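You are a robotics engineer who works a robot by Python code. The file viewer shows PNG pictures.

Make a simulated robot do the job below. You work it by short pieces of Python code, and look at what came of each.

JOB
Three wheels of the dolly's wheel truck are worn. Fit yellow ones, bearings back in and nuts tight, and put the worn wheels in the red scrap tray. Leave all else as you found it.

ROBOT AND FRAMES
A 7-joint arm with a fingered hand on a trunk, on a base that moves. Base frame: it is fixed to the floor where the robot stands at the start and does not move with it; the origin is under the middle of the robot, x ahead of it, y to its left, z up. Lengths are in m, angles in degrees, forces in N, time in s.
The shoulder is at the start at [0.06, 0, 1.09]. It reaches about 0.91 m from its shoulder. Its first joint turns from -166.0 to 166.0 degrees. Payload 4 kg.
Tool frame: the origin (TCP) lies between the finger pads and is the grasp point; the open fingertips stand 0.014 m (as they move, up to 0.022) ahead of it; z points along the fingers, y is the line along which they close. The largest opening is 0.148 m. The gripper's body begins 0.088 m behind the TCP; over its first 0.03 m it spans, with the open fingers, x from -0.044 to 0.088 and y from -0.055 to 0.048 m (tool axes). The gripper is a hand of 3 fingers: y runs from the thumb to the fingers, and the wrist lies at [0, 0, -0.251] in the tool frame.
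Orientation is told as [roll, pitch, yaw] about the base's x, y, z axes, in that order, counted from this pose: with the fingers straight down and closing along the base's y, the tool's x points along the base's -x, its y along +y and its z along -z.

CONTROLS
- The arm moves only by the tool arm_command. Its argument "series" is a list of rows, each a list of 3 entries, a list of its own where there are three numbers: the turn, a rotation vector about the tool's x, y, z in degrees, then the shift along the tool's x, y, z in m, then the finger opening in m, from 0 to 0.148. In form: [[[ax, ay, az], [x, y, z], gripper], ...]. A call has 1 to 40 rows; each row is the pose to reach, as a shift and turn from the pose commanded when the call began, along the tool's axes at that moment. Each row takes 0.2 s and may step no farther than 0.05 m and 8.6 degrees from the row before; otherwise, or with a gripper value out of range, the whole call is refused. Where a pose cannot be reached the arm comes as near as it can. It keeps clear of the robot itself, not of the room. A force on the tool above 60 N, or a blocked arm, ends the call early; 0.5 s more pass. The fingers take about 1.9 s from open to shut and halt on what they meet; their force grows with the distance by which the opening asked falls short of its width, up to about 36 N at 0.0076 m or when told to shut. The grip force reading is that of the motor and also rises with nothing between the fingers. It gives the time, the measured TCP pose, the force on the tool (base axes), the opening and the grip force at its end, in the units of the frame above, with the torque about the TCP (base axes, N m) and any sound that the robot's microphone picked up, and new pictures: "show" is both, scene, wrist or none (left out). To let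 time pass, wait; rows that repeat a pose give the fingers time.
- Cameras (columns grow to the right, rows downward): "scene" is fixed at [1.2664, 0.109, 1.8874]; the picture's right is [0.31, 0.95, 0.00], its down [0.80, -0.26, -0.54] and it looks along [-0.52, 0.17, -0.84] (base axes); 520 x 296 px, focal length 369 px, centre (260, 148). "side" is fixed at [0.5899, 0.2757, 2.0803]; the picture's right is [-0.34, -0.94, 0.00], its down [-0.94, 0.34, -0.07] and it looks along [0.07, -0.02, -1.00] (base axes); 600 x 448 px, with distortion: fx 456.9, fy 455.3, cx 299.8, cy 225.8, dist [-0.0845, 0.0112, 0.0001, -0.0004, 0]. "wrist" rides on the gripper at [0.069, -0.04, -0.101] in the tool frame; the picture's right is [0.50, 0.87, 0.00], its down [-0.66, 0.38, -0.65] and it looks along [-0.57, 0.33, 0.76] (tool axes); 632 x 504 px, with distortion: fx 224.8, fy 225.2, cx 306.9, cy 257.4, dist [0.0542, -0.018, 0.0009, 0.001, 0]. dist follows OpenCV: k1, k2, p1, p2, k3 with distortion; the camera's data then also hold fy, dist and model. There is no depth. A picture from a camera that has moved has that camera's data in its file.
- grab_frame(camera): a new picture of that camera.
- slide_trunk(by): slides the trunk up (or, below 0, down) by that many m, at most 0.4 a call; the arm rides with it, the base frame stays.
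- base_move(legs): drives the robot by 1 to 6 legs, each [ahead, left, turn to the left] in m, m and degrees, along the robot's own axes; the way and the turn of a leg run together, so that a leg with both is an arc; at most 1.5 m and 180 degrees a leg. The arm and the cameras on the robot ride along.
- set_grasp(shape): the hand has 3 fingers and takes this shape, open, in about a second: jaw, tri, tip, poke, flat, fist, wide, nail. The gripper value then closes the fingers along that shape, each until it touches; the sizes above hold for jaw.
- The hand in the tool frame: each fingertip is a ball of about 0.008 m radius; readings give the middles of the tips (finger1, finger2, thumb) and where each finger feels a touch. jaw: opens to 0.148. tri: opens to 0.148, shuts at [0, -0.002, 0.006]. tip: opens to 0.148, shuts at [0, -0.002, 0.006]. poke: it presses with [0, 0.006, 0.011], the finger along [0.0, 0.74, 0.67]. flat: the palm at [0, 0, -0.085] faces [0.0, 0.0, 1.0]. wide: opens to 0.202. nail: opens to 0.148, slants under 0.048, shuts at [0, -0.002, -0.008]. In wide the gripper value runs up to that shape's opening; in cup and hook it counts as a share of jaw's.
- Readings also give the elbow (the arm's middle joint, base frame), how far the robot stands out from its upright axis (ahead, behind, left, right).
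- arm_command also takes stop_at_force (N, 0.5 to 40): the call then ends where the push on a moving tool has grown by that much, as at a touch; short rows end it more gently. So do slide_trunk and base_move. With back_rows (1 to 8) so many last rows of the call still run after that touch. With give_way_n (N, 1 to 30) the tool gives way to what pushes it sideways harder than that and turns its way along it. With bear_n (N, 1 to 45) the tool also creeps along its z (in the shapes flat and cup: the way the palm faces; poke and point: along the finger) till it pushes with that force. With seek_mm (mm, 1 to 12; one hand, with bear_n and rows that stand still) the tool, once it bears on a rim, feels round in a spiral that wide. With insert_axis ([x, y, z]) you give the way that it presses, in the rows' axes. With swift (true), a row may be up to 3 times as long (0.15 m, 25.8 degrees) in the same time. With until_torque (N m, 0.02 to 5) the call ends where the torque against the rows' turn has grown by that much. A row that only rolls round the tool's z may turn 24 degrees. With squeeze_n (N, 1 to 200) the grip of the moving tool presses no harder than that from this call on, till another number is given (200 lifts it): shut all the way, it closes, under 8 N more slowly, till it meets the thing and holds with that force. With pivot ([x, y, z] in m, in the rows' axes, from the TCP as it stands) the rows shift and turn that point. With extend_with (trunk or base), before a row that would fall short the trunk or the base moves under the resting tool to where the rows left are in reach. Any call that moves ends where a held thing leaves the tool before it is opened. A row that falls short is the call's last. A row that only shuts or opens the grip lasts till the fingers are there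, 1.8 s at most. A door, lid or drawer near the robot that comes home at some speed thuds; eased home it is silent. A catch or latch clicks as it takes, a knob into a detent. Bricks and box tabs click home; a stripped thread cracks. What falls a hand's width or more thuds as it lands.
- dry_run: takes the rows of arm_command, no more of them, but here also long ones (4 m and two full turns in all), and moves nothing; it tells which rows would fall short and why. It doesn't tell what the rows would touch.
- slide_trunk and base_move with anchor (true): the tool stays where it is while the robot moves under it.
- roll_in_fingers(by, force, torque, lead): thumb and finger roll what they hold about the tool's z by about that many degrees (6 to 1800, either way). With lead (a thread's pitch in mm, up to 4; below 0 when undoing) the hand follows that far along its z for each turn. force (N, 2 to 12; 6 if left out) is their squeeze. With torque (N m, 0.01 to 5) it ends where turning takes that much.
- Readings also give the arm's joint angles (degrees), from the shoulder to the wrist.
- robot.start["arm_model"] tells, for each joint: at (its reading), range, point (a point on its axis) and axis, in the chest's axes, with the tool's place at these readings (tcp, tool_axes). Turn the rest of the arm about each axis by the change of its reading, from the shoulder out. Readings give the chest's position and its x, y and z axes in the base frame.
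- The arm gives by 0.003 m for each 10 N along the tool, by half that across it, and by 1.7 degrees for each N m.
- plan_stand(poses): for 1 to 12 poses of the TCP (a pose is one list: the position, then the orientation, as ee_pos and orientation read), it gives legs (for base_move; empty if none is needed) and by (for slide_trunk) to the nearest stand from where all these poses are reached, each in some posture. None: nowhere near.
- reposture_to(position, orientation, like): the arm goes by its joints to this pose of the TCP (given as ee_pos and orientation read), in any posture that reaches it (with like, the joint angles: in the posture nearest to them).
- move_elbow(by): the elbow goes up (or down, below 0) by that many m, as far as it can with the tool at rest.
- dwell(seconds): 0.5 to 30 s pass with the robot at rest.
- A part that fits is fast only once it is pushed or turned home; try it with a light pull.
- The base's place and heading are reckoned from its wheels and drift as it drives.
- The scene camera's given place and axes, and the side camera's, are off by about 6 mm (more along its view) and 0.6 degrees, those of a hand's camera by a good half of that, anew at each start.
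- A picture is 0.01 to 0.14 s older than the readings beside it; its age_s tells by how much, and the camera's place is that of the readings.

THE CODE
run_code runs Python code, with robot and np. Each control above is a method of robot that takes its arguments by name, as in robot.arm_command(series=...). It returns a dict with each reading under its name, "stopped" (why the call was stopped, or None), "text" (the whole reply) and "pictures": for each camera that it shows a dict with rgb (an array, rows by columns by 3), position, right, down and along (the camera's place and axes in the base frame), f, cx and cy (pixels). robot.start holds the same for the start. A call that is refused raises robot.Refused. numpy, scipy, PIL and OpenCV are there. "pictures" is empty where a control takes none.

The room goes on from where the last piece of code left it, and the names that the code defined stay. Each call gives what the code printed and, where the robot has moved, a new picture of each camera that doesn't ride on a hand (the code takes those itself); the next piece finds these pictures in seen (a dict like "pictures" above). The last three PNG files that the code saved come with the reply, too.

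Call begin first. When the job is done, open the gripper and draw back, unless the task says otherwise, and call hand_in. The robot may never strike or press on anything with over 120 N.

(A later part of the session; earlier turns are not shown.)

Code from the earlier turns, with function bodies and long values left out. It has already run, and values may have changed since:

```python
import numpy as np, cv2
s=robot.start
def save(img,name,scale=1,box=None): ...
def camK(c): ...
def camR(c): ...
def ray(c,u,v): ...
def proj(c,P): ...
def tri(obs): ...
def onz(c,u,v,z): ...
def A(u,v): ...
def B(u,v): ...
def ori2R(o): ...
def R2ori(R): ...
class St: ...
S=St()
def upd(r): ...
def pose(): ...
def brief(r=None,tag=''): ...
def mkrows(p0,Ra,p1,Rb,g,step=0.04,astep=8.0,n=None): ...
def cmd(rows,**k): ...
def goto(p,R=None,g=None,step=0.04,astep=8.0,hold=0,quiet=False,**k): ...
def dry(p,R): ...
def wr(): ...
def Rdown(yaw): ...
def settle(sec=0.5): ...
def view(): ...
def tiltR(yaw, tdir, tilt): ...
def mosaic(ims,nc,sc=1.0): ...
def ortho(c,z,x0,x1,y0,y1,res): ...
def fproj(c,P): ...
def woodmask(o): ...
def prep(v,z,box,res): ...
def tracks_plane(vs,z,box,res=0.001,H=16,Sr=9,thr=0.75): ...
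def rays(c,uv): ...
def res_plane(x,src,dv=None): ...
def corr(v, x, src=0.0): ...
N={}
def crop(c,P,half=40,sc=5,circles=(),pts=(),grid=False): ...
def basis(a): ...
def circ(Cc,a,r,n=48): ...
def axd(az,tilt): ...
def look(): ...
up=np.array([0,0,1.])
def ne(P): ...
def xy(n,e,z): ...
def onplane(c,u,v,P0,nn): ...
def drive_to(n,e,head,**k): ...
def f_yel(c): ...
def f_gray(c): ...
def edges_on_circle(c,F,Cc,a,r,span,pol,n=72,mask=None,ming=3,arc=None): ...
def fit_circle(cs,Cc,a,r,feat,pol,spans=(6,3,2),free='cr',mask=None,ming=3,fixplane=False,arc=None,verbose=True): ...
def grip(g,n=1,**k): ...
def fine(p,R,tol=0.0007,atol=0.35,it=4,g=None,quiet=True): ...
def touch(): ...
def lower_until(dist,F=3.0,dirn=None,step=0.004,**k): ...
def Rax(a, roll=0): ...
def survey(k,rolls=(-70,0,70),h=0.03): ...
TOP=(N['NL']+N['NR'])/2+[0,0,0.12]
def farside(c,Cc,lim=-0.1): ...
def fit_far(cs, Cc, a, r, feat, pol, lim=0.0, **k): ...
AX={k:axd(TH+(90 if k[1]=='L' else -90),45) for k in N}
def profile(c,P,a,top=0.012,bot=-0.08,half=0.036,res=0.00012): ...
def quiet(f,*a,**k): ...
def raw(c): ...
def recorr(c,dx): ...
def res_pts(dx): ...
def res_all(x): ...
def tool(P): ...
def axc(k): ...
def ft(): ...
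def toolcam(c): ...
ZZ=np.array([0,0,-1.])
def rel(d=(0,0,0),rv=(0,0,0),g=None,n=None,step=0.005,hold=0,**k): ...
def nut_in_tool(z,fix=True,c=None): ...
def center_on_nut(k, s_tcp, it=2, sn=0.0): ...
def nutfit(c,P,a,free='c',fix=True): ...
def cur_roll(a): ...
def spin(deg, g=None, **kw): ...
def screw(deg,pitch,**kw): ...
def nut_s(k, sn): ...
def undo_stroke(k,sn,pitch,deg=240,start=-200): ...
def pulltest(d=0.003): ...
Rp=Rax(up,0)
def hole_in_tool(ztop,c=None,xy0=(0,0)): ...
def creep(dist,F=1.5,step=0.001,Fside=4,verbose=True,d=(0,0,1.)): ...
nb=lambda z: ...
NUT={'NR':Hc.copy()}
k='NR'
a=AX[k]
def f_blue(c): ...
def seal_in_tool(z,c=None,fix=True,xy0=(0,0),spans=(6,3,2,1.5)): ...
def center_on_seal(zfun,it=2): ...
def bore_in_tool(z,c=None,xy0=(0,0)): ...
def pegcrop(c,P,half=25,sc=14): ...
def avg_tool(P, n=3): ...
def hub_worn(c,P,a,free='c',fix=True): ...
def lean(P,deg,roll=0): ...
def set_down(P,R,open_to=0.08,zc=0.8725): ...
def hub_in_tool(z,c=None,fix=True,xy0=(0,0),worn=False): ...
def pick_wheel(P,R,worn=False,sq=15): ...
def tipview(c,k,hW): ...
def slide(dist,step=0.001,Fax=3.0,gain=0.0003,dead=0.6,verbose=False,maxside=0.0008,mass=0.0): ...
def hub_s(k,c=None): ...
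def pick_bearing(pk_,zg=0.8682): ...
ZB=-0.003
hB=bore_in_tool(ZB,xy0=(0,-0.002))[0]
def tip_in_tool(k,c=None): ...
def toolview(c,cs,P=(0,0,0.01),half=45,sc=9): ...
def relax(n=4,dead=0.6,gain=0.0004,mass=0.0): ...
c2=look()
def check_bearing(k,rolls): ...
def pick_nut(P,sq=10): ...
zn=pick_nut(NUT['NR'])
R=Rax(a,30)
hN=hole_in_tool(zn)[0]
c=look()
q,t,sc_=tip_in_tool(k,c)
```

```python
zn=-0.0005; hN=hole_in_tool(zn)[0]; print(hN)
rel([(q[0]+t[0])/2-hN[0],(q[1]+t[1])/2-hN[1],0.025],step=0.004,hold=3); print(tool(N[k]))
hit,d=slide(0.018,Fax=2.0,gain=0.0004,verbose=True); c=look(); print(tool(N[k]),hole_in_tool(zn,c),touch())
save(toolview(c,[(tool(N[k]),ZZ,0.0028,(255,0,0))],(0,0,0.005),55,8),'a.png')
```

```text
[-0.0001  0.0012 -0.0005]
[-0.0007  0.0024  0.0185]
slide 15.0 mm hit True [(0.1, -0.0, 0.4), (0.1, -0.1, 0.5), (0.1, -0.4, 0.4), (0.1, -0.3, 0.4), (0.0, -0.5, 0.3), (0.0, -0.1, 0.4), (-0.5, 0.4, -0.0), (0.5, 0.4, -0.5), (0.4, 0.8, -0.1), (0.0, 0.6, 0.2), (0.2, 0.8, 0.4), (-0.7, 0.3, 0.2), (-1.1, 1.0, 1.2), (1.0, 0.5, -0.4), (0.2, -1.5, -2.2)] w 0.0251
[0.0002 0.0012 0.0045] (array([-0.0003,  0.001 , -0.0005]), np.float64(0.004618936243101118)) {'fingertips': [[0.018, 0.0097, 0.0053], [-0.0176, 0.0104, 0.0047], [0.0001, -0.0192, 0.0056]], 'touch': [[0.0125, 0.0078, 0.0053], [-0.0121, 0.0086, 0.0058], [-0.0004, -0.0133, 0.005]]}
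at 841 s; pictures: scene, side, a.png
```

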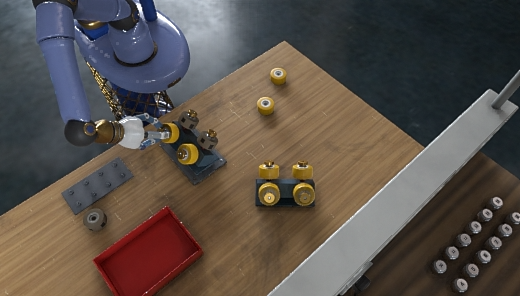

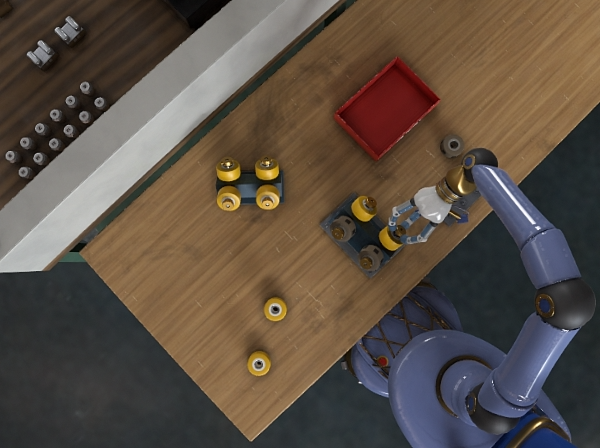

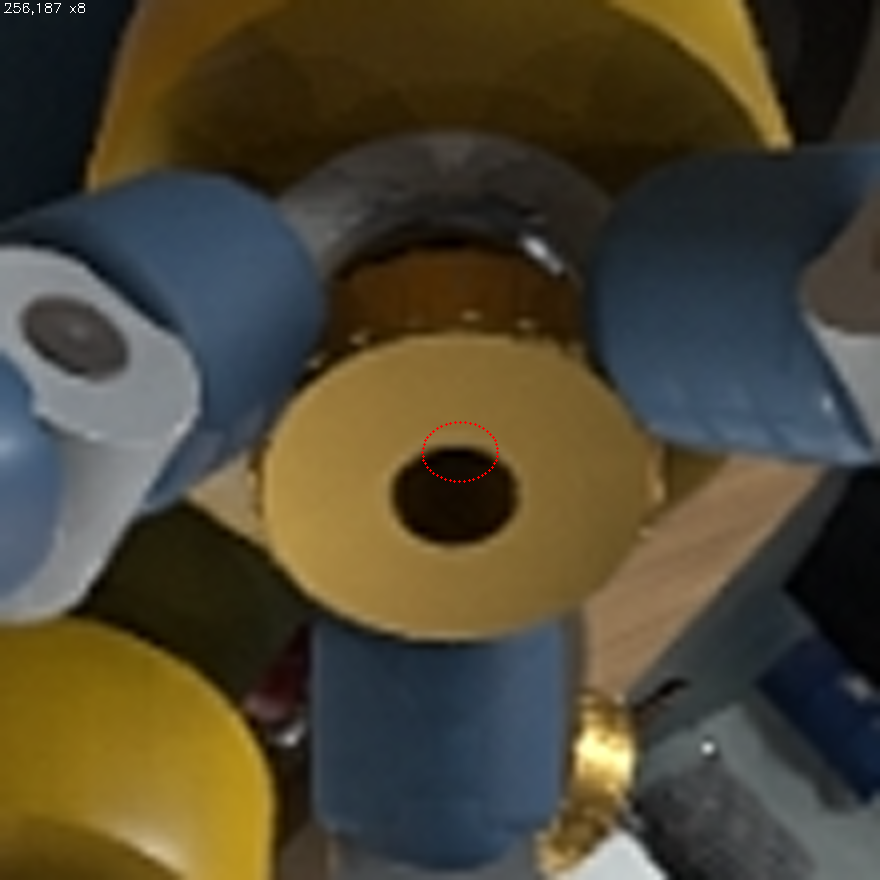

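```python
relax(2,dead=0.9)
tot=0
for i in range(5):
    r=screw(46,0.00125,pivot=[-0.0002,0.0011,0]); rel(n=1,hold=2); tot+=46; print(tot,ft(),r['stopped'],axc(k)[0],S.r['width'])
    if abs(ft()[1][2])>0.12 or r['stopped']: break
    if ft()[0][2]>-1.0: rel([0,0,0.0005],hold=2)
def pulltest(d=0.003):
    f0=ft()[0][2]; rel([0,0,-d],step=0.001,hold=3); f1=ft()[0][2]
    print('  pull: F %.1f -> %.1f'%(f0,f1),S.r['width'],S.r['stopped']); return f1-f0,f1
df,f1=pulltest(0.004); rel([0,0,0.003],step=0.001,hold=2); print(ft())
c=look(); save(toolview(c,[(tool(N[k]),ZZ,0.0028,(255,0,0))],(0,0,0.005),55,8),'a.png')
```

```text
relax [-1.6  0.6 -3.6]
relax [ 1.4  0.8 -3.7]
46 (array([ 0.6, -2.3, -2.4]), array([-0.045, -0.   , -0.047])) None [-1.6 -0.1  5.2] 0.0249
92 (array([ 2.4, -0.8, -2.8]), array([ 0.009,  0.022, -0.006])) None [-2.   0.1  5.3] 0.0255
138 (array([-2.4, -0.5, -1.8]), array([ 0.005,  0.01 , -0.033])) None [-0.6  1.3  4.9] 0.0256
184 (array([-1.8,  0.3, -2.5]), array([-0.001, -0.014, -0.014])) None [0.3 2.6 4.2] 0.0252
230 (array([-2.4, -1.4, -2.5]), array([ 0.015, -0.016, -0.072])) None [-0.3  2.3  3.6] 0.0248
  pull: F -2.5 -> 3.2 0.0247 None
(array([-2.2, -1.3, -1.6]), array([ 0.021, -0.038, -0.048]))
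at 857 s; pictures: scene, side, a.png
```

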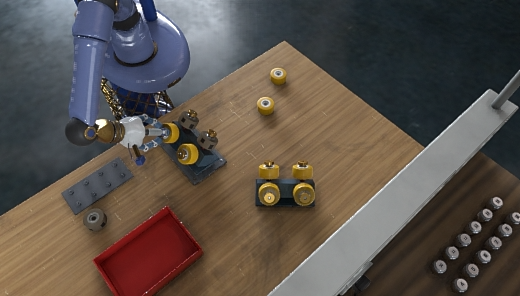

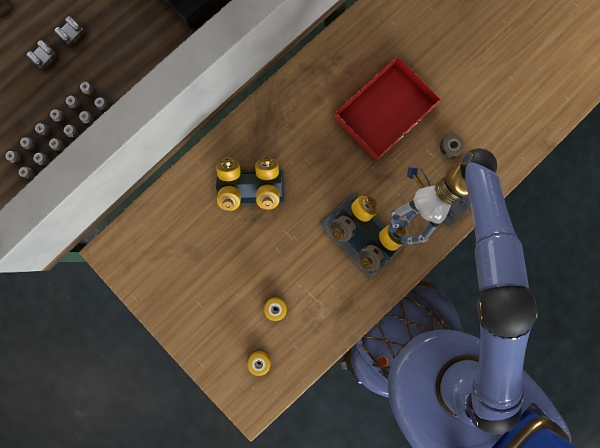

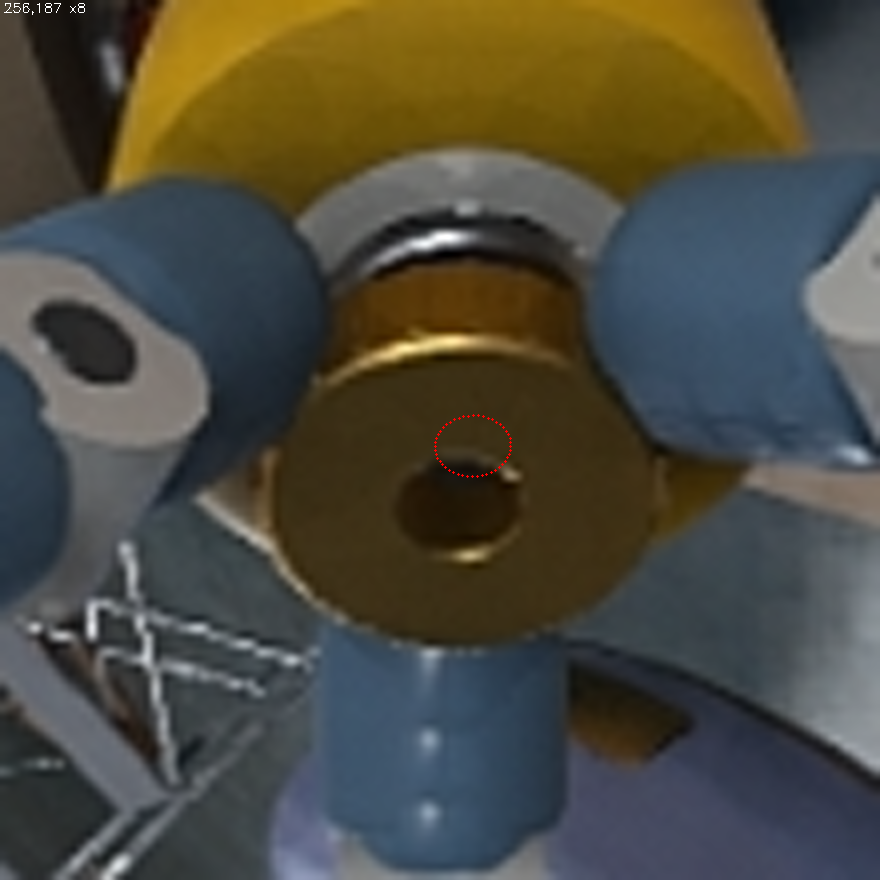

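```python
ROLL={'NR':(-200,40),'NL':(-90,150),'FL':(-90,140)}
def center_on_hole(k,stop,ztop=-0.0008,it=2):
    # stop: height of the nut's top face along the axle
    for i in range(it):
        z=axc(k)[0][2]/1000-stop; q,rr=hole_in_tool(z); t=tool(N[k])
        if not(0.0038<rr<0.0052) or np.linalg.norm(q[:2]-t[:2])>0.004: print('  hole fit doubtful',q,rr); q=t
        rel([q[0],q[1]-0.0005,(z-ztop)*(1 if i==0 else 0.5)],step=0.003,hold=3)
    return q
def spin_to(a,ro,lo):
    cur=(cur_roll(a)-(lo-50))%360+(lo-50)
    if abs(cur-ro)>1: spin(cur-ro)
def tighten_stroke(k,stop,deg=240,tq=0.10,sq=10,start=None):
    a=AX[k]; lo,hi=ROLL[k]; start=hi if start is None else start; deg=min(deg,start-lo)
    grip(0.044); spin_to(a,start,lo)
    goto(N[k]+a*(stop+0.0005),Rax(a,start),quiet=True,hold=2)
    center_on_hole(k,stop); c=wr()
    grip(0.0,squeeze_n=sq);grip(0.0,3);f0=ft()
    r=screw(deg,0.00125,until_torque=tq,pivot=[0,0.0005,0]); st=r['stopped']; r2=rel(hold=2,n=1)
    done=(start-cur_roll(a))%360
    print('turned %.0f'%done,'grip',f0[0],'end',ft(),r['width'],st,axc(k)[0],{x:r[x] for x in r if 'sound' in x})
    return done,st,c
stop=0.0048;tot=230;ims=[]
for i in range(7):
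    done,st,c=tighten_stroke(k,stop); tot+=done; stop=max(0.0012,stop-done/360*0.00125); ims.append(toolview(c,[],(0,0,0.003),40,5))
    if st: break
print(tot); save(mosaic(ims,4),'a.png')
```

```text
turned 240 grip [-0.7  1.8  1.6] end (array([-3.5,  3.1,  0.8]), array([-0.078, -0.048, -0.023])) 0.0246 None [-0.3  1.4  2.5] {}
turned 240 grip [0.1 0.6 0.5] end (array([-2.3,  1.8,  0.4]), array([-0.038, -0.024, -0.026])) 0.0245 None [0.3 0.  2.9] {}
turned 240 grip [0.9 0.9 0.7] end (array([-1. ,  2.4, -0.8]), array([-0.038, -0.026,  0.017])) 0.0245 None [-1.4  0.5  2.6] {}
turned 240 grip [0.3 0.7 0.2] end (array([-0.8,  2.6, -0.7]), array([-0.016, -0.006,  0.002])) 0.0248 None [0.7 0.6 1.3] {}
turned 240 grip [-1.6  1.1  0.7] end (array([-3.5, -0.6,  2.1]), array([ 0.013, -0.023, -0.065])) 0.0239 None [ 0.2  0.4 -0.1] {}
turned 33 grip [2.1 1.6 1. ] end (array([ 3.5,  1.9, -0.4]), array([-0.027, -0.003, -0.168])) 0.0298 stopped in row 5: the torque grew by the amount asked; the commanded pose is now the measured one [-1.2  0.1 -0.3] {}
1463.6226768904232
at 949 s; pictures: scene, side, a.png
```

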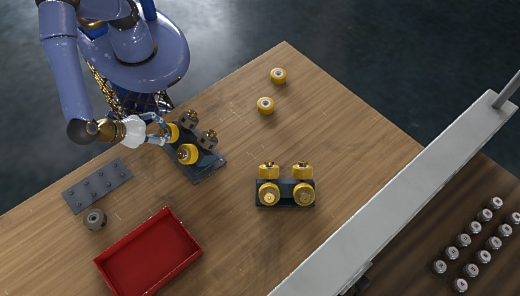

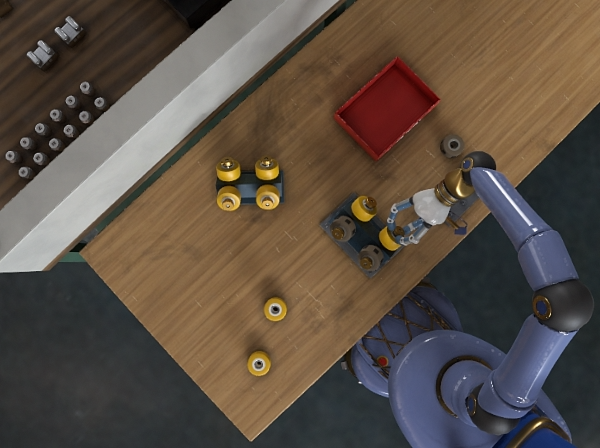

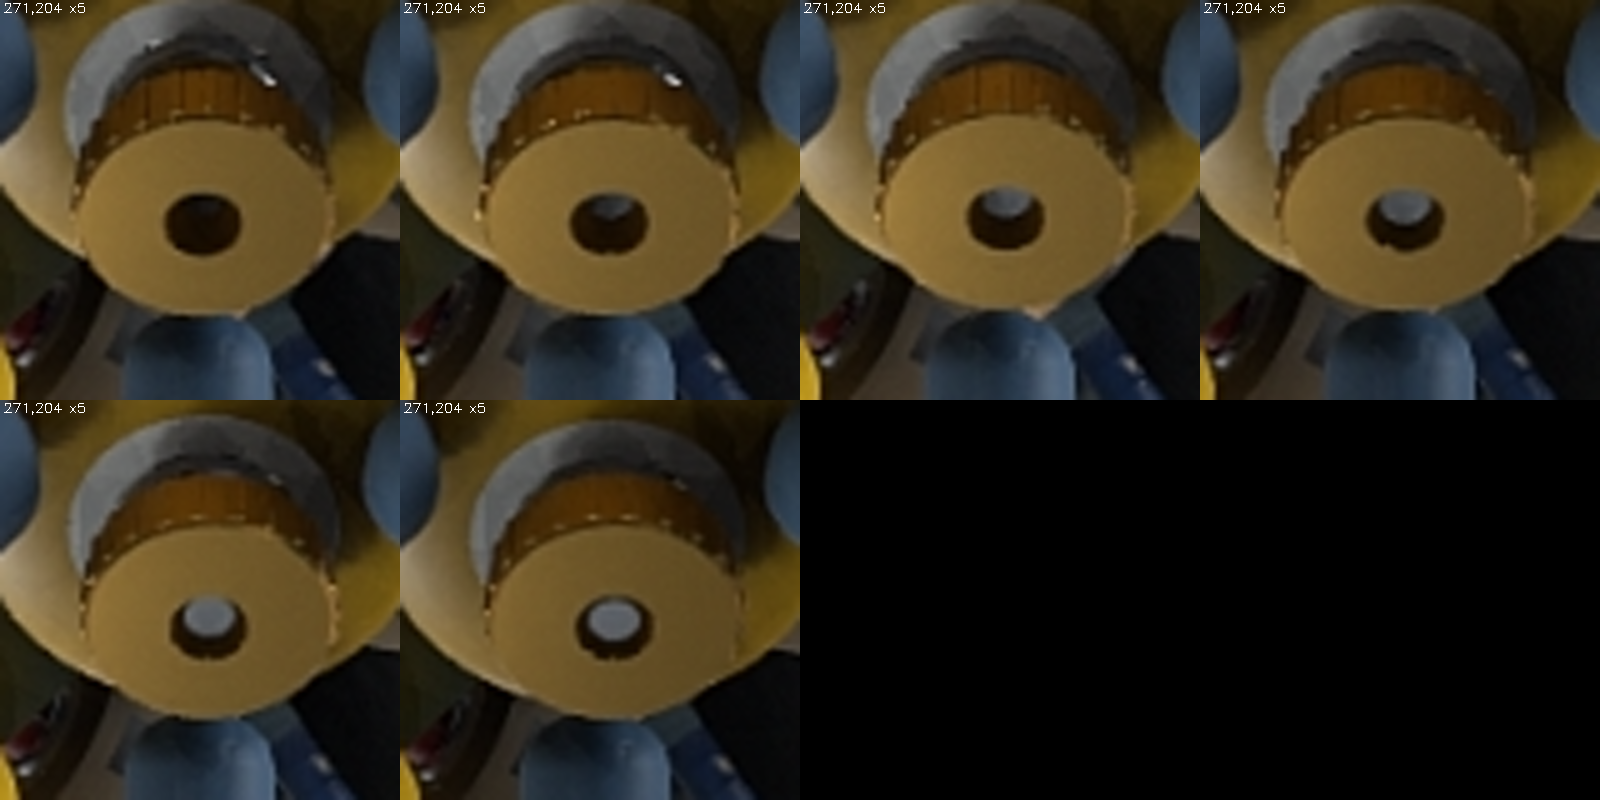

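```python
grip(0.046); rel([0,0,-0.02],step=0.007)
goto(N['NR']+AX['NR']*0.07,Rax(AX['NR'],0),quiet=True); goto(TOP,Rax(up,0),quiet=True)
k='NL';a=AX[k]
goto(N[k]+a*0.06,Rax(a,0),quiet=True); goto(N[k]+a*0.015,Rax(a,0),step=0.015,quiet=True,hold=2)
def center_on_hole(k,stop,ztop=-0.0008,it=2,v=False):
    for i in range(it):
        z=axc(k)[0][2]/1000-stop; t=tool(N[k]); q,rr=hole_in_tool(z,xy0=t[:2])
        if v: print('  hole',np.round(q*1000,1),'%.4f'%rr,np.round(t*1000,1))
        if not(0.0038<rr<0.0052) or np.linalg.norm(q[:2]-t[:2])>0.004: print('  hole fit doubtful',q,rr); q=t
        rel([q[0],q[1]-0.0005,(z-ztop)*(1 if i==0 else 0.5)],step=0.003,hold=3)
    return q
center_on_hole(k,0.0015,ztop=-0.0012,it=3,v=True); print(axc(k),ft())
grip(0.0,squeeze_n=30);grip(0.0,4);print(ft(),S.r['width'],S.r['grasp_force'],touch())
def meanM(n=4):
    ms=[ft()[1][2]]
    for i in range(n-1): rel(n=1); ms.append(ft()[1][2])
    return float(np.mean(ms))
def probe(sign,steps,dstep=2.0,limit=0.8,stop_on_drop=True):
    pk=0;out=[]
    for i in range(steps):
        r=rel(rv=[0,0,sign*dstep],hold=2,pivot=[0,0.0005,0]); m=-sign*meanM(3); tc=S.r.get('touch') or [None]*3
        zs=[None if t is None else t[2] for t in tc]; out.append(m)
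        print('%4.0f deg  M %.3f'%((i+1)*dstep,m),'F',ft()[0],'w',S.r['width'],'touch z',zs,'tips',np.round(np.array(S.r['fingertips'])[:,:2]*1000).astype(int).tolist(),r['stopped'] or '',[r[x] for x in r if 'sound' in x])
        pk=max(pk,m)
        if m>limit or r['stopped'] or None in zs or S.r['width']<0.019 or (stop_on_drop and pk>0.15 and m<0.07): break
    return out
o=probe(-1,14)
save(toolview(wr(),[],(0,0,0.003),55,8),'a.png')
```

```text
hole [-0.7  0.  12.9] 0.0045 [-1.3 -0.  14.4]
  hole [ 1.5 -0.4 -3.3] 0.0045 [ 0.8  1.3 -1.8]
  hole [-0.5  1.8 -0.7] 0.0045 [-0.1  1.8  0.8]
(array([ 0.1, -0.7, -0.4]), 0.29) (array([ 0.1, -0.1, -0.2]), array([-0.019,  0.012, -0.001]))
(array([ 0.3, -2.4,  1.5]), array([-0.025, -0.009,  0.034])) 0.0238 29.7 {'fingertips': [[0.0172, 0.01, 0.005], [-0.0168, 0.0088, 0.0048], [0.0, -0.018, 0.0046]], 'touch': [[0.0131, 0.008, 0.0046], [-0.0129, 0.0081, 0.0049], [0.0001, -0.0132, 0.005]]}
   2 deg  M 0.112 F [ 1.9 -2.7  1.4] w 0.0239 touch z [0.0051, 0.0048, 0.0047] tips [[16, 10], [-17, 9], [0, -18]]  []
   4 deg  M 0.224 F [ 1.8 -2.8  2.3] w 0.0239 touch z [0.005, 0.0052, 0.0045] tips [[16, 11], [-17, 10], [0, -18]]  []
   6 deg  M 0.280 F [ 2.4 -2.9  1.5] w 0.0239 touch z [0.0051, 0.0059, 0.005] tips [[16, 11], [-16, 11], [0, -18]]  []
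   8 deg  M 0.291 F [ 1.8 -2.9  1.8] w 0.0244 touch z [0.0053, 0.0051, 0.0042] tips [[15, 11], [-17, 10], [0, -18]]  []
  10 deg  M 0.206 F [ 0.5 -2.2  2.1] w 0.0247 touch z [0.005, 0.0049, 0.005] tips [[16, 11], [-16, 10], [0, -19]]  []
  12 deg  M 0.242 F [-2.1 -0.8  0.8] w 0.0248 touch z [0.0054, 0.0048, 0.0048] tips [[16, 11], [-16, 9], [0, -19]]  []
  14 deg  M 0.309 F [-2.  -0.2  0.8] w 0.0248 touch z [0.0045, 0.0042, 0.0049] tips [[17, 10], [-16, 9], [0, -19]]  []
  16 deg  M 0.280 F [-2.7 -0.6  1.1] w 0.0251 touch z [0.0056, 0.0049, 0.0055] tips [[16, 10], [-16, 9], [0, -19]]  []
  18 deg  M 0.280 F [-3.4 -0.2  0.6] w 0.0248 touch z [0.0064, 0.0049, 0.0053] tips [[17, 10], [-15, 10], [0, -19]]  []
  20 deg  M 0.003 F [-15.4  -8.7   2.3] w 0.0205 touch z [None, 0.0029, 0.0018] tips [[10, -15], [-5, 19], [0, -15]]  []
at 979 s; pictures: scene, side, a.png
```

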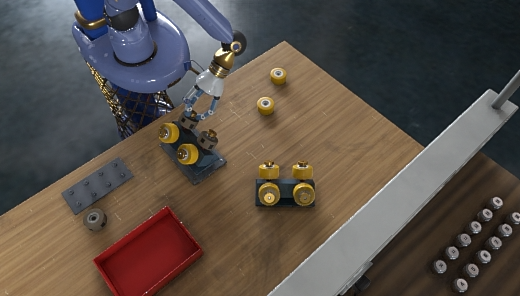

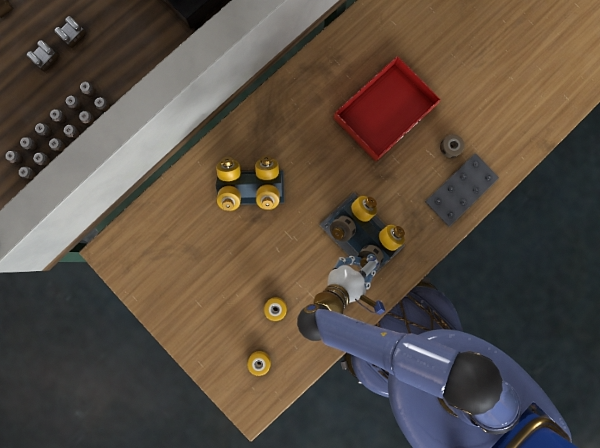

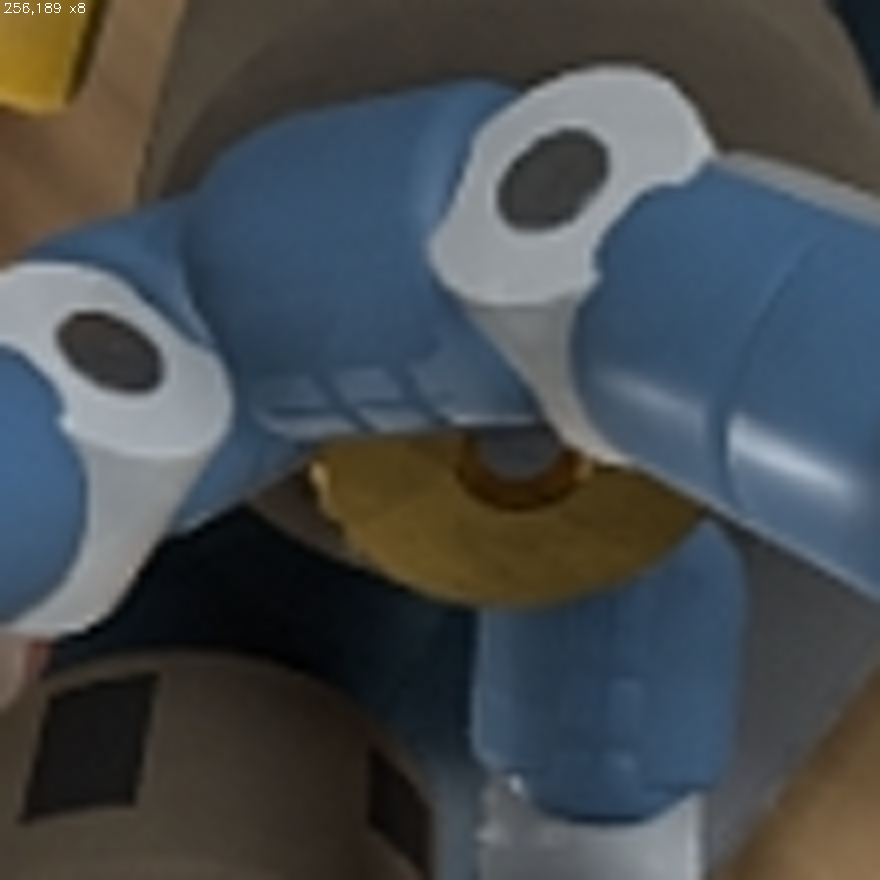

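```python
grip(0.05,squeeze_n=8); rel([0,0,-0.008],step=0.004,hold=2); print(ft(),touch())
goto(N[k]+a*0.006,Rax(a,0),quiet=True,hold=2)
center_on_hole(k,0.0015,it=2,v=True); c0=wr()
grip(0.0,squeeze_n=8);grip(0.0,3);print(ft(),S.r['width'])
o=probe(-1,5,dstep=3,limit=0.12)
save(mosaic([toolview(c,[],(0,0,0.003),55,6) for c in(c0,wr())],2),'a.png')
```

```text
(array([ 0.2, -0.2, -0.1]), array([ 0.019,  0.002, -0.005])) {'fingertips': [[0.028, 0.0169, 0.0074], [-0.0296, 0.0163, 0.0061], [-0.0005, -0.0339, 0.006]]}
  hole [ 0.4 -0.8  4.8] 0.0044 [-0.1  0.8  6.3]
  hole [-0.6 -0.2 -1.7] 0.0045 [-2.1  0.7 -0.2]
(array([-0. , -0.7,  0.6]), array([-0.02 , -0.024, -0.012])) 0.0253
   3 deg  M 0.051 F [ 0.7 -0.6  0.4] w 0.0255 touch z [0.0041, 0.0052, 0.0046] tips [[18, 10], [-19, 11], [0, -18]]  []
   6 deg  M 0.023 F [-2.   0.   1.2] w 0.0237 touch z [0.0048, 0.006, 0.0056] tips [[18, 10], [-18, 10], [0, -18]]  []
   9 deg  M 0.026 F [-0.4  0.5  0.3] w 0.0245 touch z [0.0055, 0.0058, 0.0063] tips [[19, 11], [-18, 10], [0, -18]]  []
  12 deg  M 0.043 F [-2.4  0.9 -0.5] w 0.0244 touch z [0.0055, 0.0064, 0.0057] tips [[18, 11], [-18, 10], [0, -18]]  []
  15 deg  M 0.024 F [-2.1 -0.9  0.8] w 0.026 touch z [0.0045, 0.0049, 0.0053] tips [[18, 11], [-18, 10], [0, -18]]  []
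at 996 s; pictures: scene, side, a.png
```

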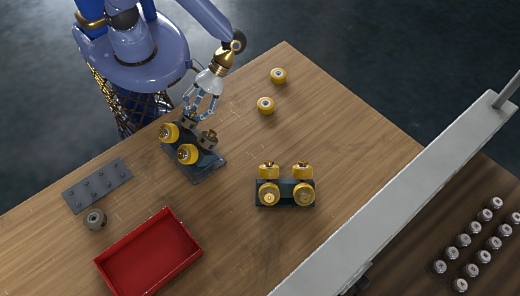

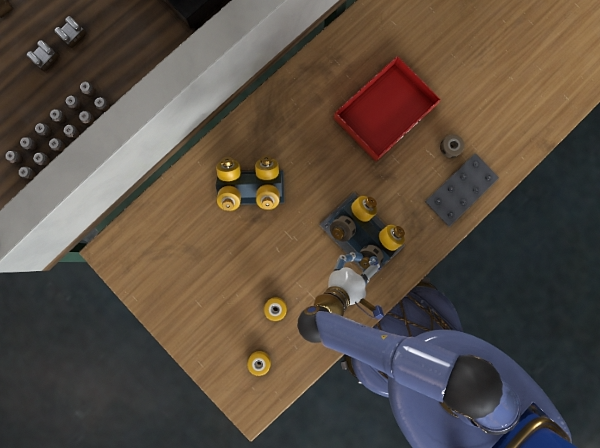

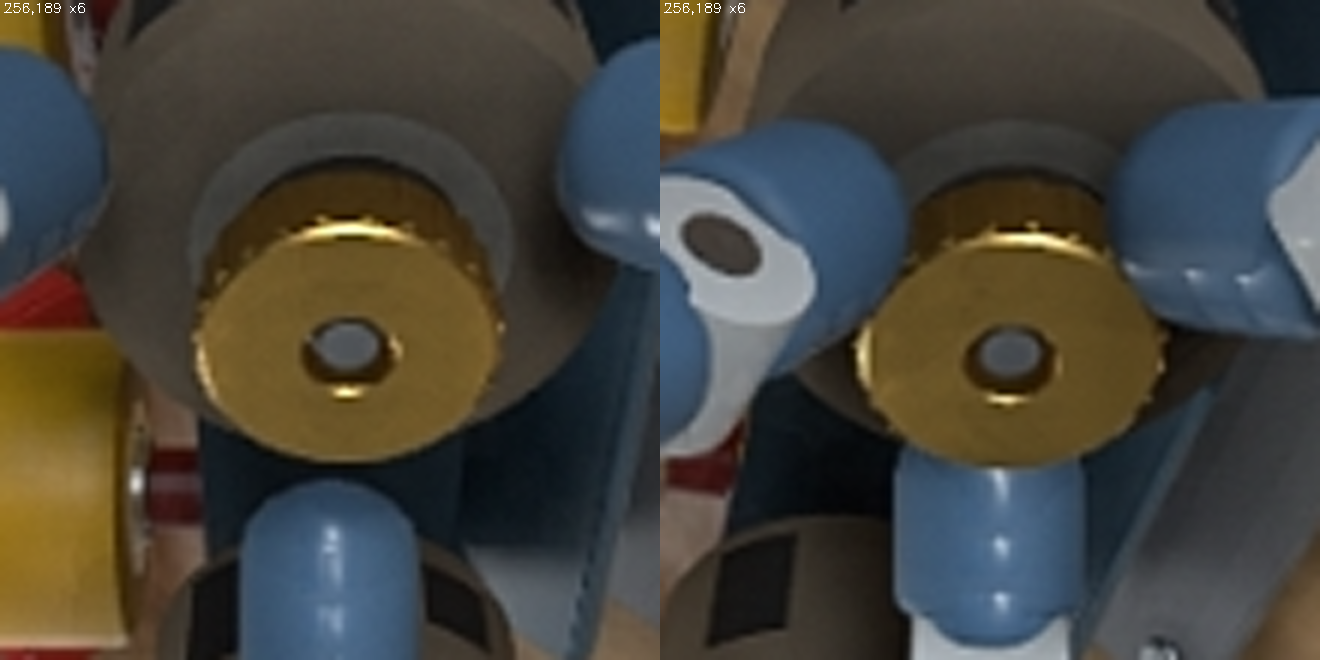

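```python
grip(0.0,2,squeeze_n=10)
r=screw(150,0.00125,until_torque=0.08,pivot=[0,0.0005,0]); print(r['stopped'],cur_roll(a)); rel(n=1,hold=2); print(ft())
ro=cur_roll(a)
grip(0.044); spin_to(a,60,-90); goto(N[k]+a*0.001,Rax(a,60),quiet=True,hold=2); center_on_hole(k,0.0015,ztop=-0.0012,it=2,v=True)
grip(0.0,squeeze_n=20);grip(0.0,3);print(ft(),S.r['width'])
o=probe(+1,16,dstep=2,limit=0.45,stop_on_drop=False)
save(toolview(wr(),[],(0,0,0.003),55,6),'a.png')
```

```text
stopped in row 6: the torque grew by the amount asked; the commanded pose is now the measured one -16.098525711302237
(array([ 1.1, -0.5,  0.2]), array([-0.007,  0.026, -0.111]))
  hole [ 0.1 -0.4 -0.4] 0.0044 [-0.2 -0.1  1.1]
  hole [ 0.2  1.  -1.4] 0.0045 [0.7 0.4 0.1]
(array([ 0.5, -0.9,  0.6]), array([-0.008, -0.02 ,  0.042])) 0.0247
   2 deg  M -0.001 F [-0.8 -1.9  1.4] w 0.0248 touch z [0.0048, 0.0047, 0.005] tips [[16, 10], [-17, 11], [0, -19]]  []
   4 deg  M 0.094 F [ 0.3 -1.6  2.9] w 0.0248 touch z [0.0053, 0.0044, 0.005] tips [[18, 9], [-17, 11], [0, -19]]  []
   6 deg  M 0.174 F [ 0.9 -2.8  2.2] w 0.0248 touch z [0.0048, 0.0047, 0.005] tips [[18, 9], [-17, 10], [0, -19]]  []
   8 deg  M 0.228 F [-1.4 -2.2  1.7] w 0.0248 touch z [0.0046, 0.006, 0.005] tips [[17, 10], [-17, 10], [0, -19]]  []
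  10 deg  M 0.251 F [-1.7 -2.2  1.4] w 0.0248 touch z [0.0047, 0.0053, 0.005] tips [[17, 10], [-17, 10], [0, -17]]  []
  12 deg  M 0.255 F [-1.5 -1.9  1.8] w 0.0248 touch z [0.0049, 0.0057, 0.0051] tips [[17, 10], [-17, 10], [0, -17]]  []
  14 deg  M 0.278 F [-0.8 -1.7  1.4] w 0.0248 touch z [0.0048, 0.005, 0.0047] tips [[17, 10], [-17, 10], [0, -17]]  []
  16 deg  M 0.308 F [-1.7 -2.3  2.2] w 0.025 touch z [0.0047, 0.0045, 0.0056] tips [[17, 10], [-17, 10], [-1, -18]]  []
  18 deg  M 0.277 F [-0.4 -3.1  3.1] w 0.025 touch z [0.0048, 0.005, 0.005] tips [[17, 10], [-17, 10], [-1, -18]]  []
  20 deg  M 0.315 F [-1.4 -1.8  1.8] w 0.025 touch z [0.0052, 0.0049, 0.0051] tips [[17, 10], [-17, 10], [-1, -18]]  []
  22 deg  M 0.292 F [-0.1 -2.7  2.5] w 0.025 touch z [0.0053, 0.0054, 0.0055] tips [[17, 10], [-17, 10], [-1, -18]]  []
  24 deg  M 0.361 F [-0.5 -2.4  2.4] w 0.0252 touch z [0.0047, 0.0046, 0.0047] tips [[17, 10], [-17, 10], [-1, -18]]  []
  26 deg  M 0.361 F [ 0.  -2.5  2.4] w 0.0252 touch z [0.0052, 0.0056, 0.0049] tips [[17, 10], [-17, 11], [-1, -18]]  []
  28 deg  M 0.005 F [-16.3  -4.7  -1.5] w 0.0193 touch z [0.001, 0.0003, 0.0058] tips [[-9, 12], [-12, -4], [0, -17]]  []
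  30 deg  M 0.061 F [-18.1  -5.4  -1.2] w 0.0193 touch z [0.0008, 0.0008, 0.0048] tips [[-9, 12], [-12, -4], [0, -17]]  []
  32 deg  M 0.063 F [-18.3  -5.3  -1.4] w 0.0197 touch z [-0.0004, -0.0008, 0.005] tips [[-10, 10], [-12, -4], [-1, -17]]  []
at 1029 s; pictures: scene, side, a.png
```

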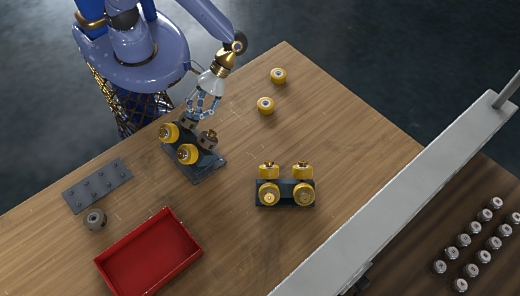

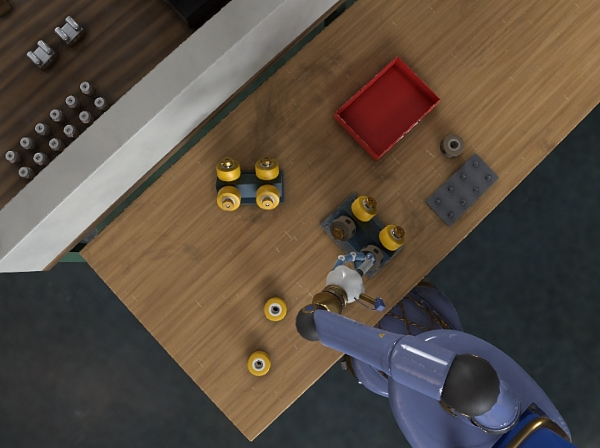

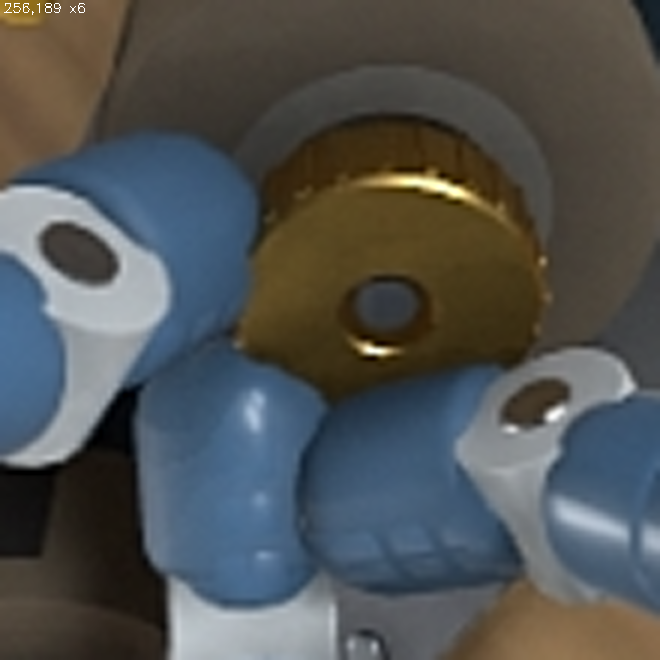

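```python
KNOWN=set(s.keys())|{'mean force','touch',"joints allow a turn about the tool's z of",'pictures'}
def upd(r):
    if 'ee_pos' in r:
        S.r=r
        ex={k_:v for k_,v in r.items() if k_ not in KNOWN and not k_.startswith('stopped')}
        if ex: print('EXTRA',r['time_s'],ex)
    return r
grip(0.05,squeeze_n=8); rel([0,0,-0.008],step=0.004,hold=2); print(ft())
def unwrap(c,ztop=-0.001):
    h,_=hole_in_tool(ztop,c); tc=toolcam(c)
    th=np.radians(np.arange(-30-42,-30+42,0.1)); zs=np.arange(ztop-0.0015,ztop+0.011,0.0001)
    T,Z=np.meshgrid(th,zs); P=np.stack([h[0]+0.0148*np.cos(T.ravel()),h[1]+0.0148*np.sin(T.ravel()),Z.ravel()],1)
    uv=fproj(tc,P)[0]; im=cv2.remap(np.asarray(c['rgb'],np.uint8),uv[:,0].reshape(T.shape).astype(np.float32),uv[:,1].reshape(T.shape).astype(np.float32),cv2.INTER_CUBIC)
    return np.clip(im*1.8,0,255).astype(np.uint8)
def probe(sign,steps,dstep=2.0,limit=0.8,drop=None):
    pk=0;out=[];S.ims=[unwrap(wr())]
    for i in range(steps):
        r=rel(rv=[0,0,sign*dstep],hold=2,pivot=[0,0.0005,0]); m=-sign*meanM(3); tc=S.r.get('touch') or [None]*3
        zs=[None if t is None else t[2] for t in tc]; out.append(m)
        print('%4.0f deg  M %.3f'%((i+1)*dstep,m),'F',ft()[0],'w',S.r['width'],'gf',S.r['grasp_force'],'touch',[None if t is None else round(float(np.degrees(np.arctan2(t[1],t[0])))) for t in tc],r['stopped'] or '')
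        pk=max(pk,m)
        if None in zs or S.r['width']<0.021: print('grip lost');break
        S.ims.append(unwrap(wr()))
        if m>limit or r['stopped'] or (drop and pk>0.12 and m<drop): break
    return out
goto(N[k]+a*0.006,Rax(a,0),quiet=True,hold=2); center_on_hole(k,0.0015,ztop=-0.0012,it=3,v=True)
grip(0.0,squeeze_n=20);grip(0.0,3);print(ft(),S.r['width'])
o=probe(-1,7,dstep=2,limit=0.5,drop=0.07)
grip(0.046)
save(np.vstack(S.ims),'a.png')
```

```text
(array([ 0.4, -0.1,  0.1]), array([ 0.054,  0.041, -0.001]))
  hole [-0.1  0.1  3. ] 0.0045 [-0.6  0.5  4.5]
  hole [-0.3 -0.4 -0.9] 0.0044 [-0.7  0.3  0.6]
  hole [ 0.3  1.2 -0.8] 0.0046 [0.4 1.5 0.7]
(array([ 1.3, -1.7,  0.7]), array([0.005, 0.035, 0.024])) 0.0234
   2 deg  M 0.058 F [ 0.3 -1.6  0.3] w 0.0233 gf 20.2 touch [34, 147, -89] 
   4 deg  M 0.134 F [-0.1  0.4  0.3] w 0.023 gf 20.1 touch [32, 147, -91] 
   6 deg  M 0.196 F [-2.6 -0.1  1.2] w 0.0228 gf 19.8 touch [35, 154, -95] 
   8 deg  M 0.254 F [-1.4 -1.6 -0.3] w 0.0229 gf 20.1 touch [35, 154, -91] 
  10 deg  M 0.209 F [-2.4 -1.4  0.1] w 0.0227 gf 19.8 touch [34, 152, -82] 
  12 deg  M 0.245 F [-2.6 -1.7  0.4] w 0.0229 gf 20.0 touch [29, 149, -88] 
  14 deg  M 0.048 F [ -7.4 -13.1  -0.7] w 0.0204 gf 20.0 touch [-58, 144, -83] 
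grip lost
at 1052 s; pictures: scene, side, a.png
```

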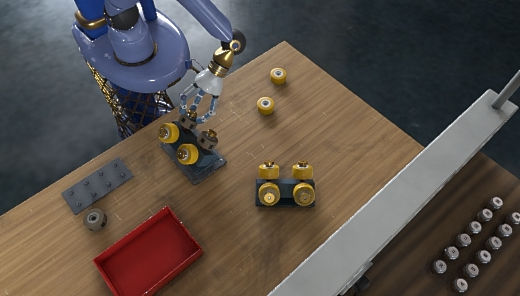

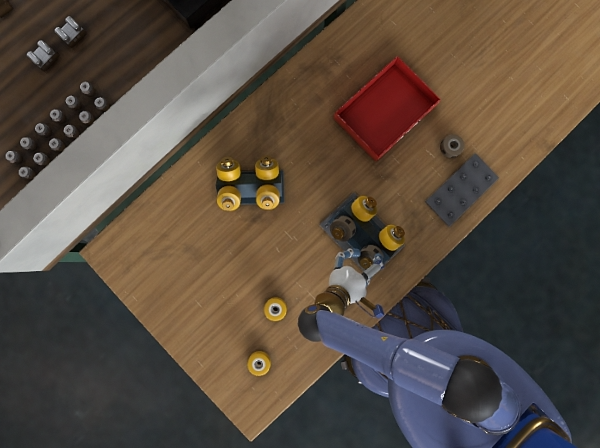

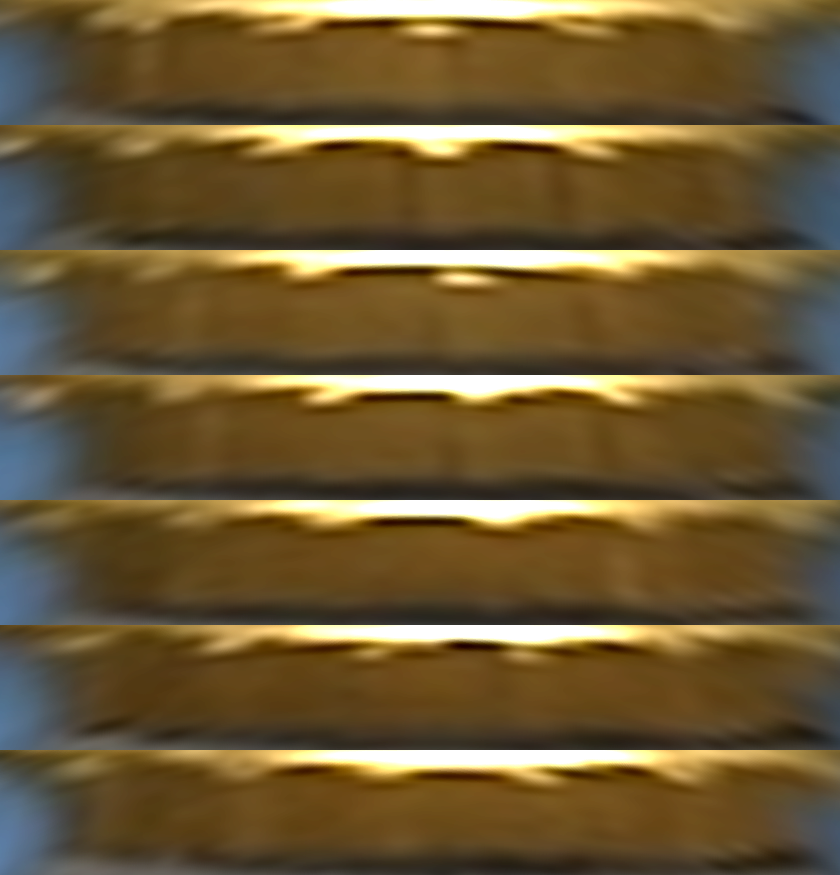

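```python
def ribphase(im):
    g=im.astype(float).mean(2)[22:38,120:720].mean(0); g=g-cv2.GaussianBlur(g[None],(0,0),60)[0]
    x=np.arange(120,720)*0.1; z=(g*np.hanning(len(g))*np.exp(2j*np.pi*x/15)).sum()
    return np.angle(z)/(2*np.pi)*15, abs(z)/len(g)
print([np.round(ribphase(i),1) for i in S.ims])
def probe(sign,steps,dstep=2.0,limit=0.8,drop=None):
    pk=0;out=[];S.ims=[unwrap(wr())];ph=ribphase(S.ims[0])[0];nut=0
    for i in range(steps):
        r=rel(rv=[0,0,sign*dstep],hold=2,pivot=[0,0.0005,0]); m=-sign*meanM(3); tc=S.r.get('touch') or [None]*3
        out.append(m); lost=any(t is None for t in tc) or S.r['width']<0.021
        if not lost:
            S.ims.append(unwrap(wr())); p2,am=ribphase(S.ims[-1]); d=(p2-ph+7.5)%15-7.5; ph=p2; nut+=dstep+sign*d
        print('%4.0f deg  M %.3f nut %.1f'%((i+1)*dstep,m,nut),'F',ft()[0],'w',S.r['width'],'gf',S.r['grasp_force'],'touch',[None if t is None else round(float(np.degrees(np.arctan2(t[1],t[0])))) for t in tc],r['stopped'] or '')
        pk=max(pk,m)
        if lost: print('grip lost');break
        if m>limit or r['stopped'] or (drop and pk>0.12 and m<drop): break
    return out
rel([0,0,-0.005],hold=2)
goto(N[k]+a*0.004,Rax(a,0),quiet=True,hold=2); center_on_hole(k,0.0015,ztop=-0.0012,it=2)
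grip(0.0,squeeze_n=12);grip(0.0,3);print(ft(),S.r['width'])
o=probe(+1,14,dstep=3,limit=0.17)
grip(0.046)
save(np.vstack(S.ims),'a.png',0.7)
```

```text
[array([-1.8,  9.7]), array([-1. ,  8.1]), array([1.1, 8.1]), array([2.4, 4.8]), array([4.2, 3.2]), array([-7.4,  4.6]), array([-6.5,  6. ])]
(array([-0.1, -4. ,  0.2]), array([ 0.051, -0.008,  0.038])) 0.0302
   3 deg  M 0.025 nut 0.1 F [-1.4 -3.3  1.2] w 0.0301 gf 12.5 touch [30, 143, -86] 
   6 deg  M 0.128 nut 0.9 F [-1.6 -3.4  0.6] w 0.0299 gf 12.2 touch [29, 150, -88] 
   9 deg  M 0.172 nut 0.4 F [-3.1 -4.2 -0.7] w 0.0294 gf 11.6 touch [30, 152, -90]
at 1064 s; pictures: scene, side, a.png
```

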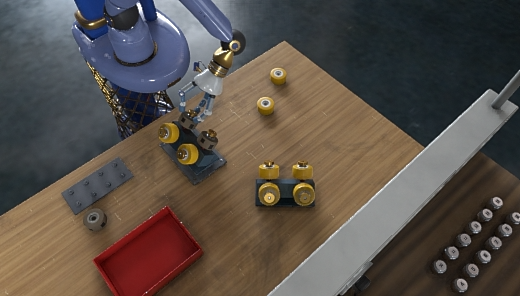

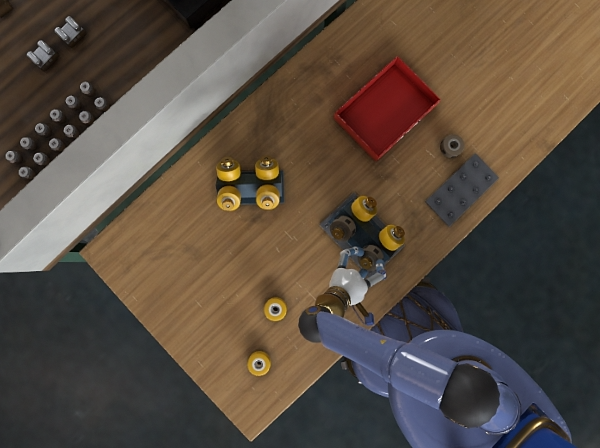

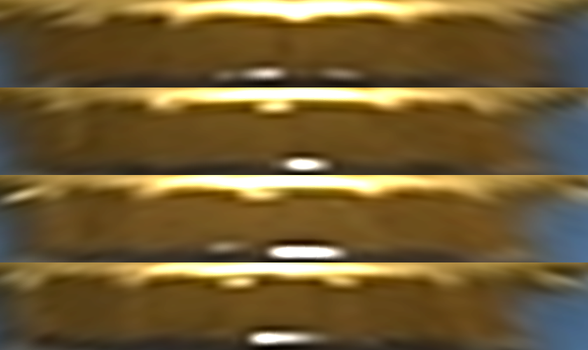

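```python
def regrip(k,ro,sq,ztop=-0.0008,it=2):
    a=AX[k]; grip(0.044); goto(N[k]+a*0.001,Rax(a,ro),quiet=True,hold=2); center_on_hole(k,0.0015,ztop=ztop,it=it)
    grip(0.0,squeeze_n=sq);grip(0.0,4);print('grip',ft(),S.r['width'],S.r['grasp_force'],[None if t is None else t[2] for t in S.r.get('touch',[])])
regrip(k,0,200)
o=probe(+1,6,dstep=2,limit=0.6)
im1=np.vstack(S.ims)
grip(0.044)
save(im1,'a.png',0.7)
```

```text
grip (array([ 0.5, -2. ,  1.6]), array([-0.035,  0.006,  0.098])) 0.0239 36.0 [0.0055, 0.0065, 0.0047]
   2 deg  M -0.033 nut 1.4 F [ 0.5 -2.5  1.2] w 0.0239 gf 35.9 touch [28, 144, -91] 
   4 deg  M 0.018 nut 0.5 F [-1.6 -0.4  1.9] w 0.024 gf 35.8 touch [33, 143, -91] 
   6 deg  M 0.162 nut 1.0 F [-1.5 -1.7  2.2] w 0.0244 gf 35.8 touch [27, 140, -90] 
   8 deg  M 0.245 nut 0.8 F [-2.3 -3.   2.1] w 0.0244 gf 35.7 touch [28, 138, -91] 
  10 deg  M 0.408 nut 0.5 F [-0.7 -3.5  1.4] w 0.0247 gf 35.8 touch [30, 141, -90] 
  12 deg  M 0.206 nut 0.5 F [ -6.4 -23.3  -2.3] w 0.0 gf 35.8 touch [None, None, -95] 
grip lost
at 1085 s; pictures: scene, side, a.png
```

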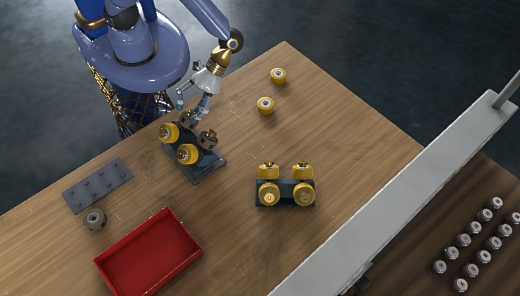

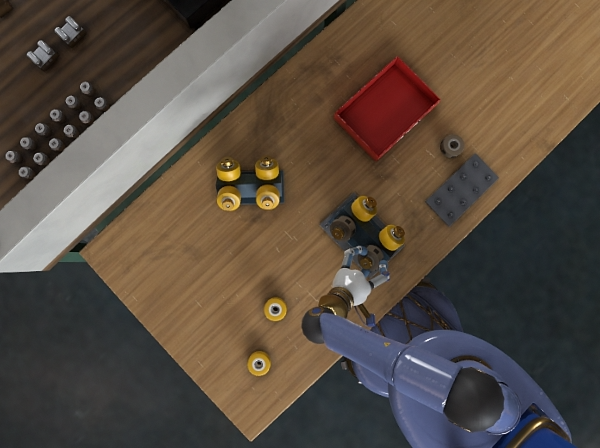

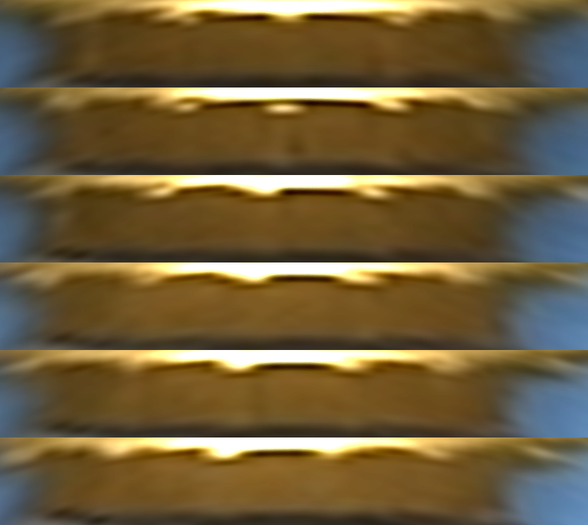

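```python
grip(0.05,squeeze_n=200); rel([0,0,-0.005],hold=2)
goto(N[k]+a*0.002,Rax(a,-40),quiet=True,hold=2); center_on_hole(k,0.0015,ztop=-0.0008,it=2); grip(0.038)
c0=wr()
r=upd(robot.roll_in_fingers(by=-60,force=12,lead=-1.25)); print(r['stopped'],axc(k),ft(),cur_roll(a),r['width'])
regrip(k,0,10)
o=probe(-1,5,dstep=3,limit=0.14)
```

```text
EXTRA 1104.2 {'fingers rolled': -60.0, 'strokes': 2}
None (array([ 1.1,  0.3, -0.2]), 0.06) (array([-1.1,  0.1, -1.6]), array([-0.027, -0.001, -0.022])) 18.81025098708991 0.0369
grip (array([ 0. , -1.2,  1. ]), array([ 0.015,  0.012, -0.032])) 0.0242 10.2 [0.0064, 0.0054, 0.0063]
   3 deg  M 0.050 nut 0.6 F [ 1.2 -2.7  1.2] w 0.0245 gf 10.3 touch [30, 149, -89] 
   6 deg  M 0.134 nut 0.9 F [ 1.4 -2.5  1.6] w 0.0239 gf 10.0 touch [35, 153, -90] 
   9 deg  M 0.220 nut 1.0 F [ 1.6 -2.7  1.8] w 0.0241 gf 9.8 touch [28, 152, -91]
at 1116 s; pictures: scene, side
```

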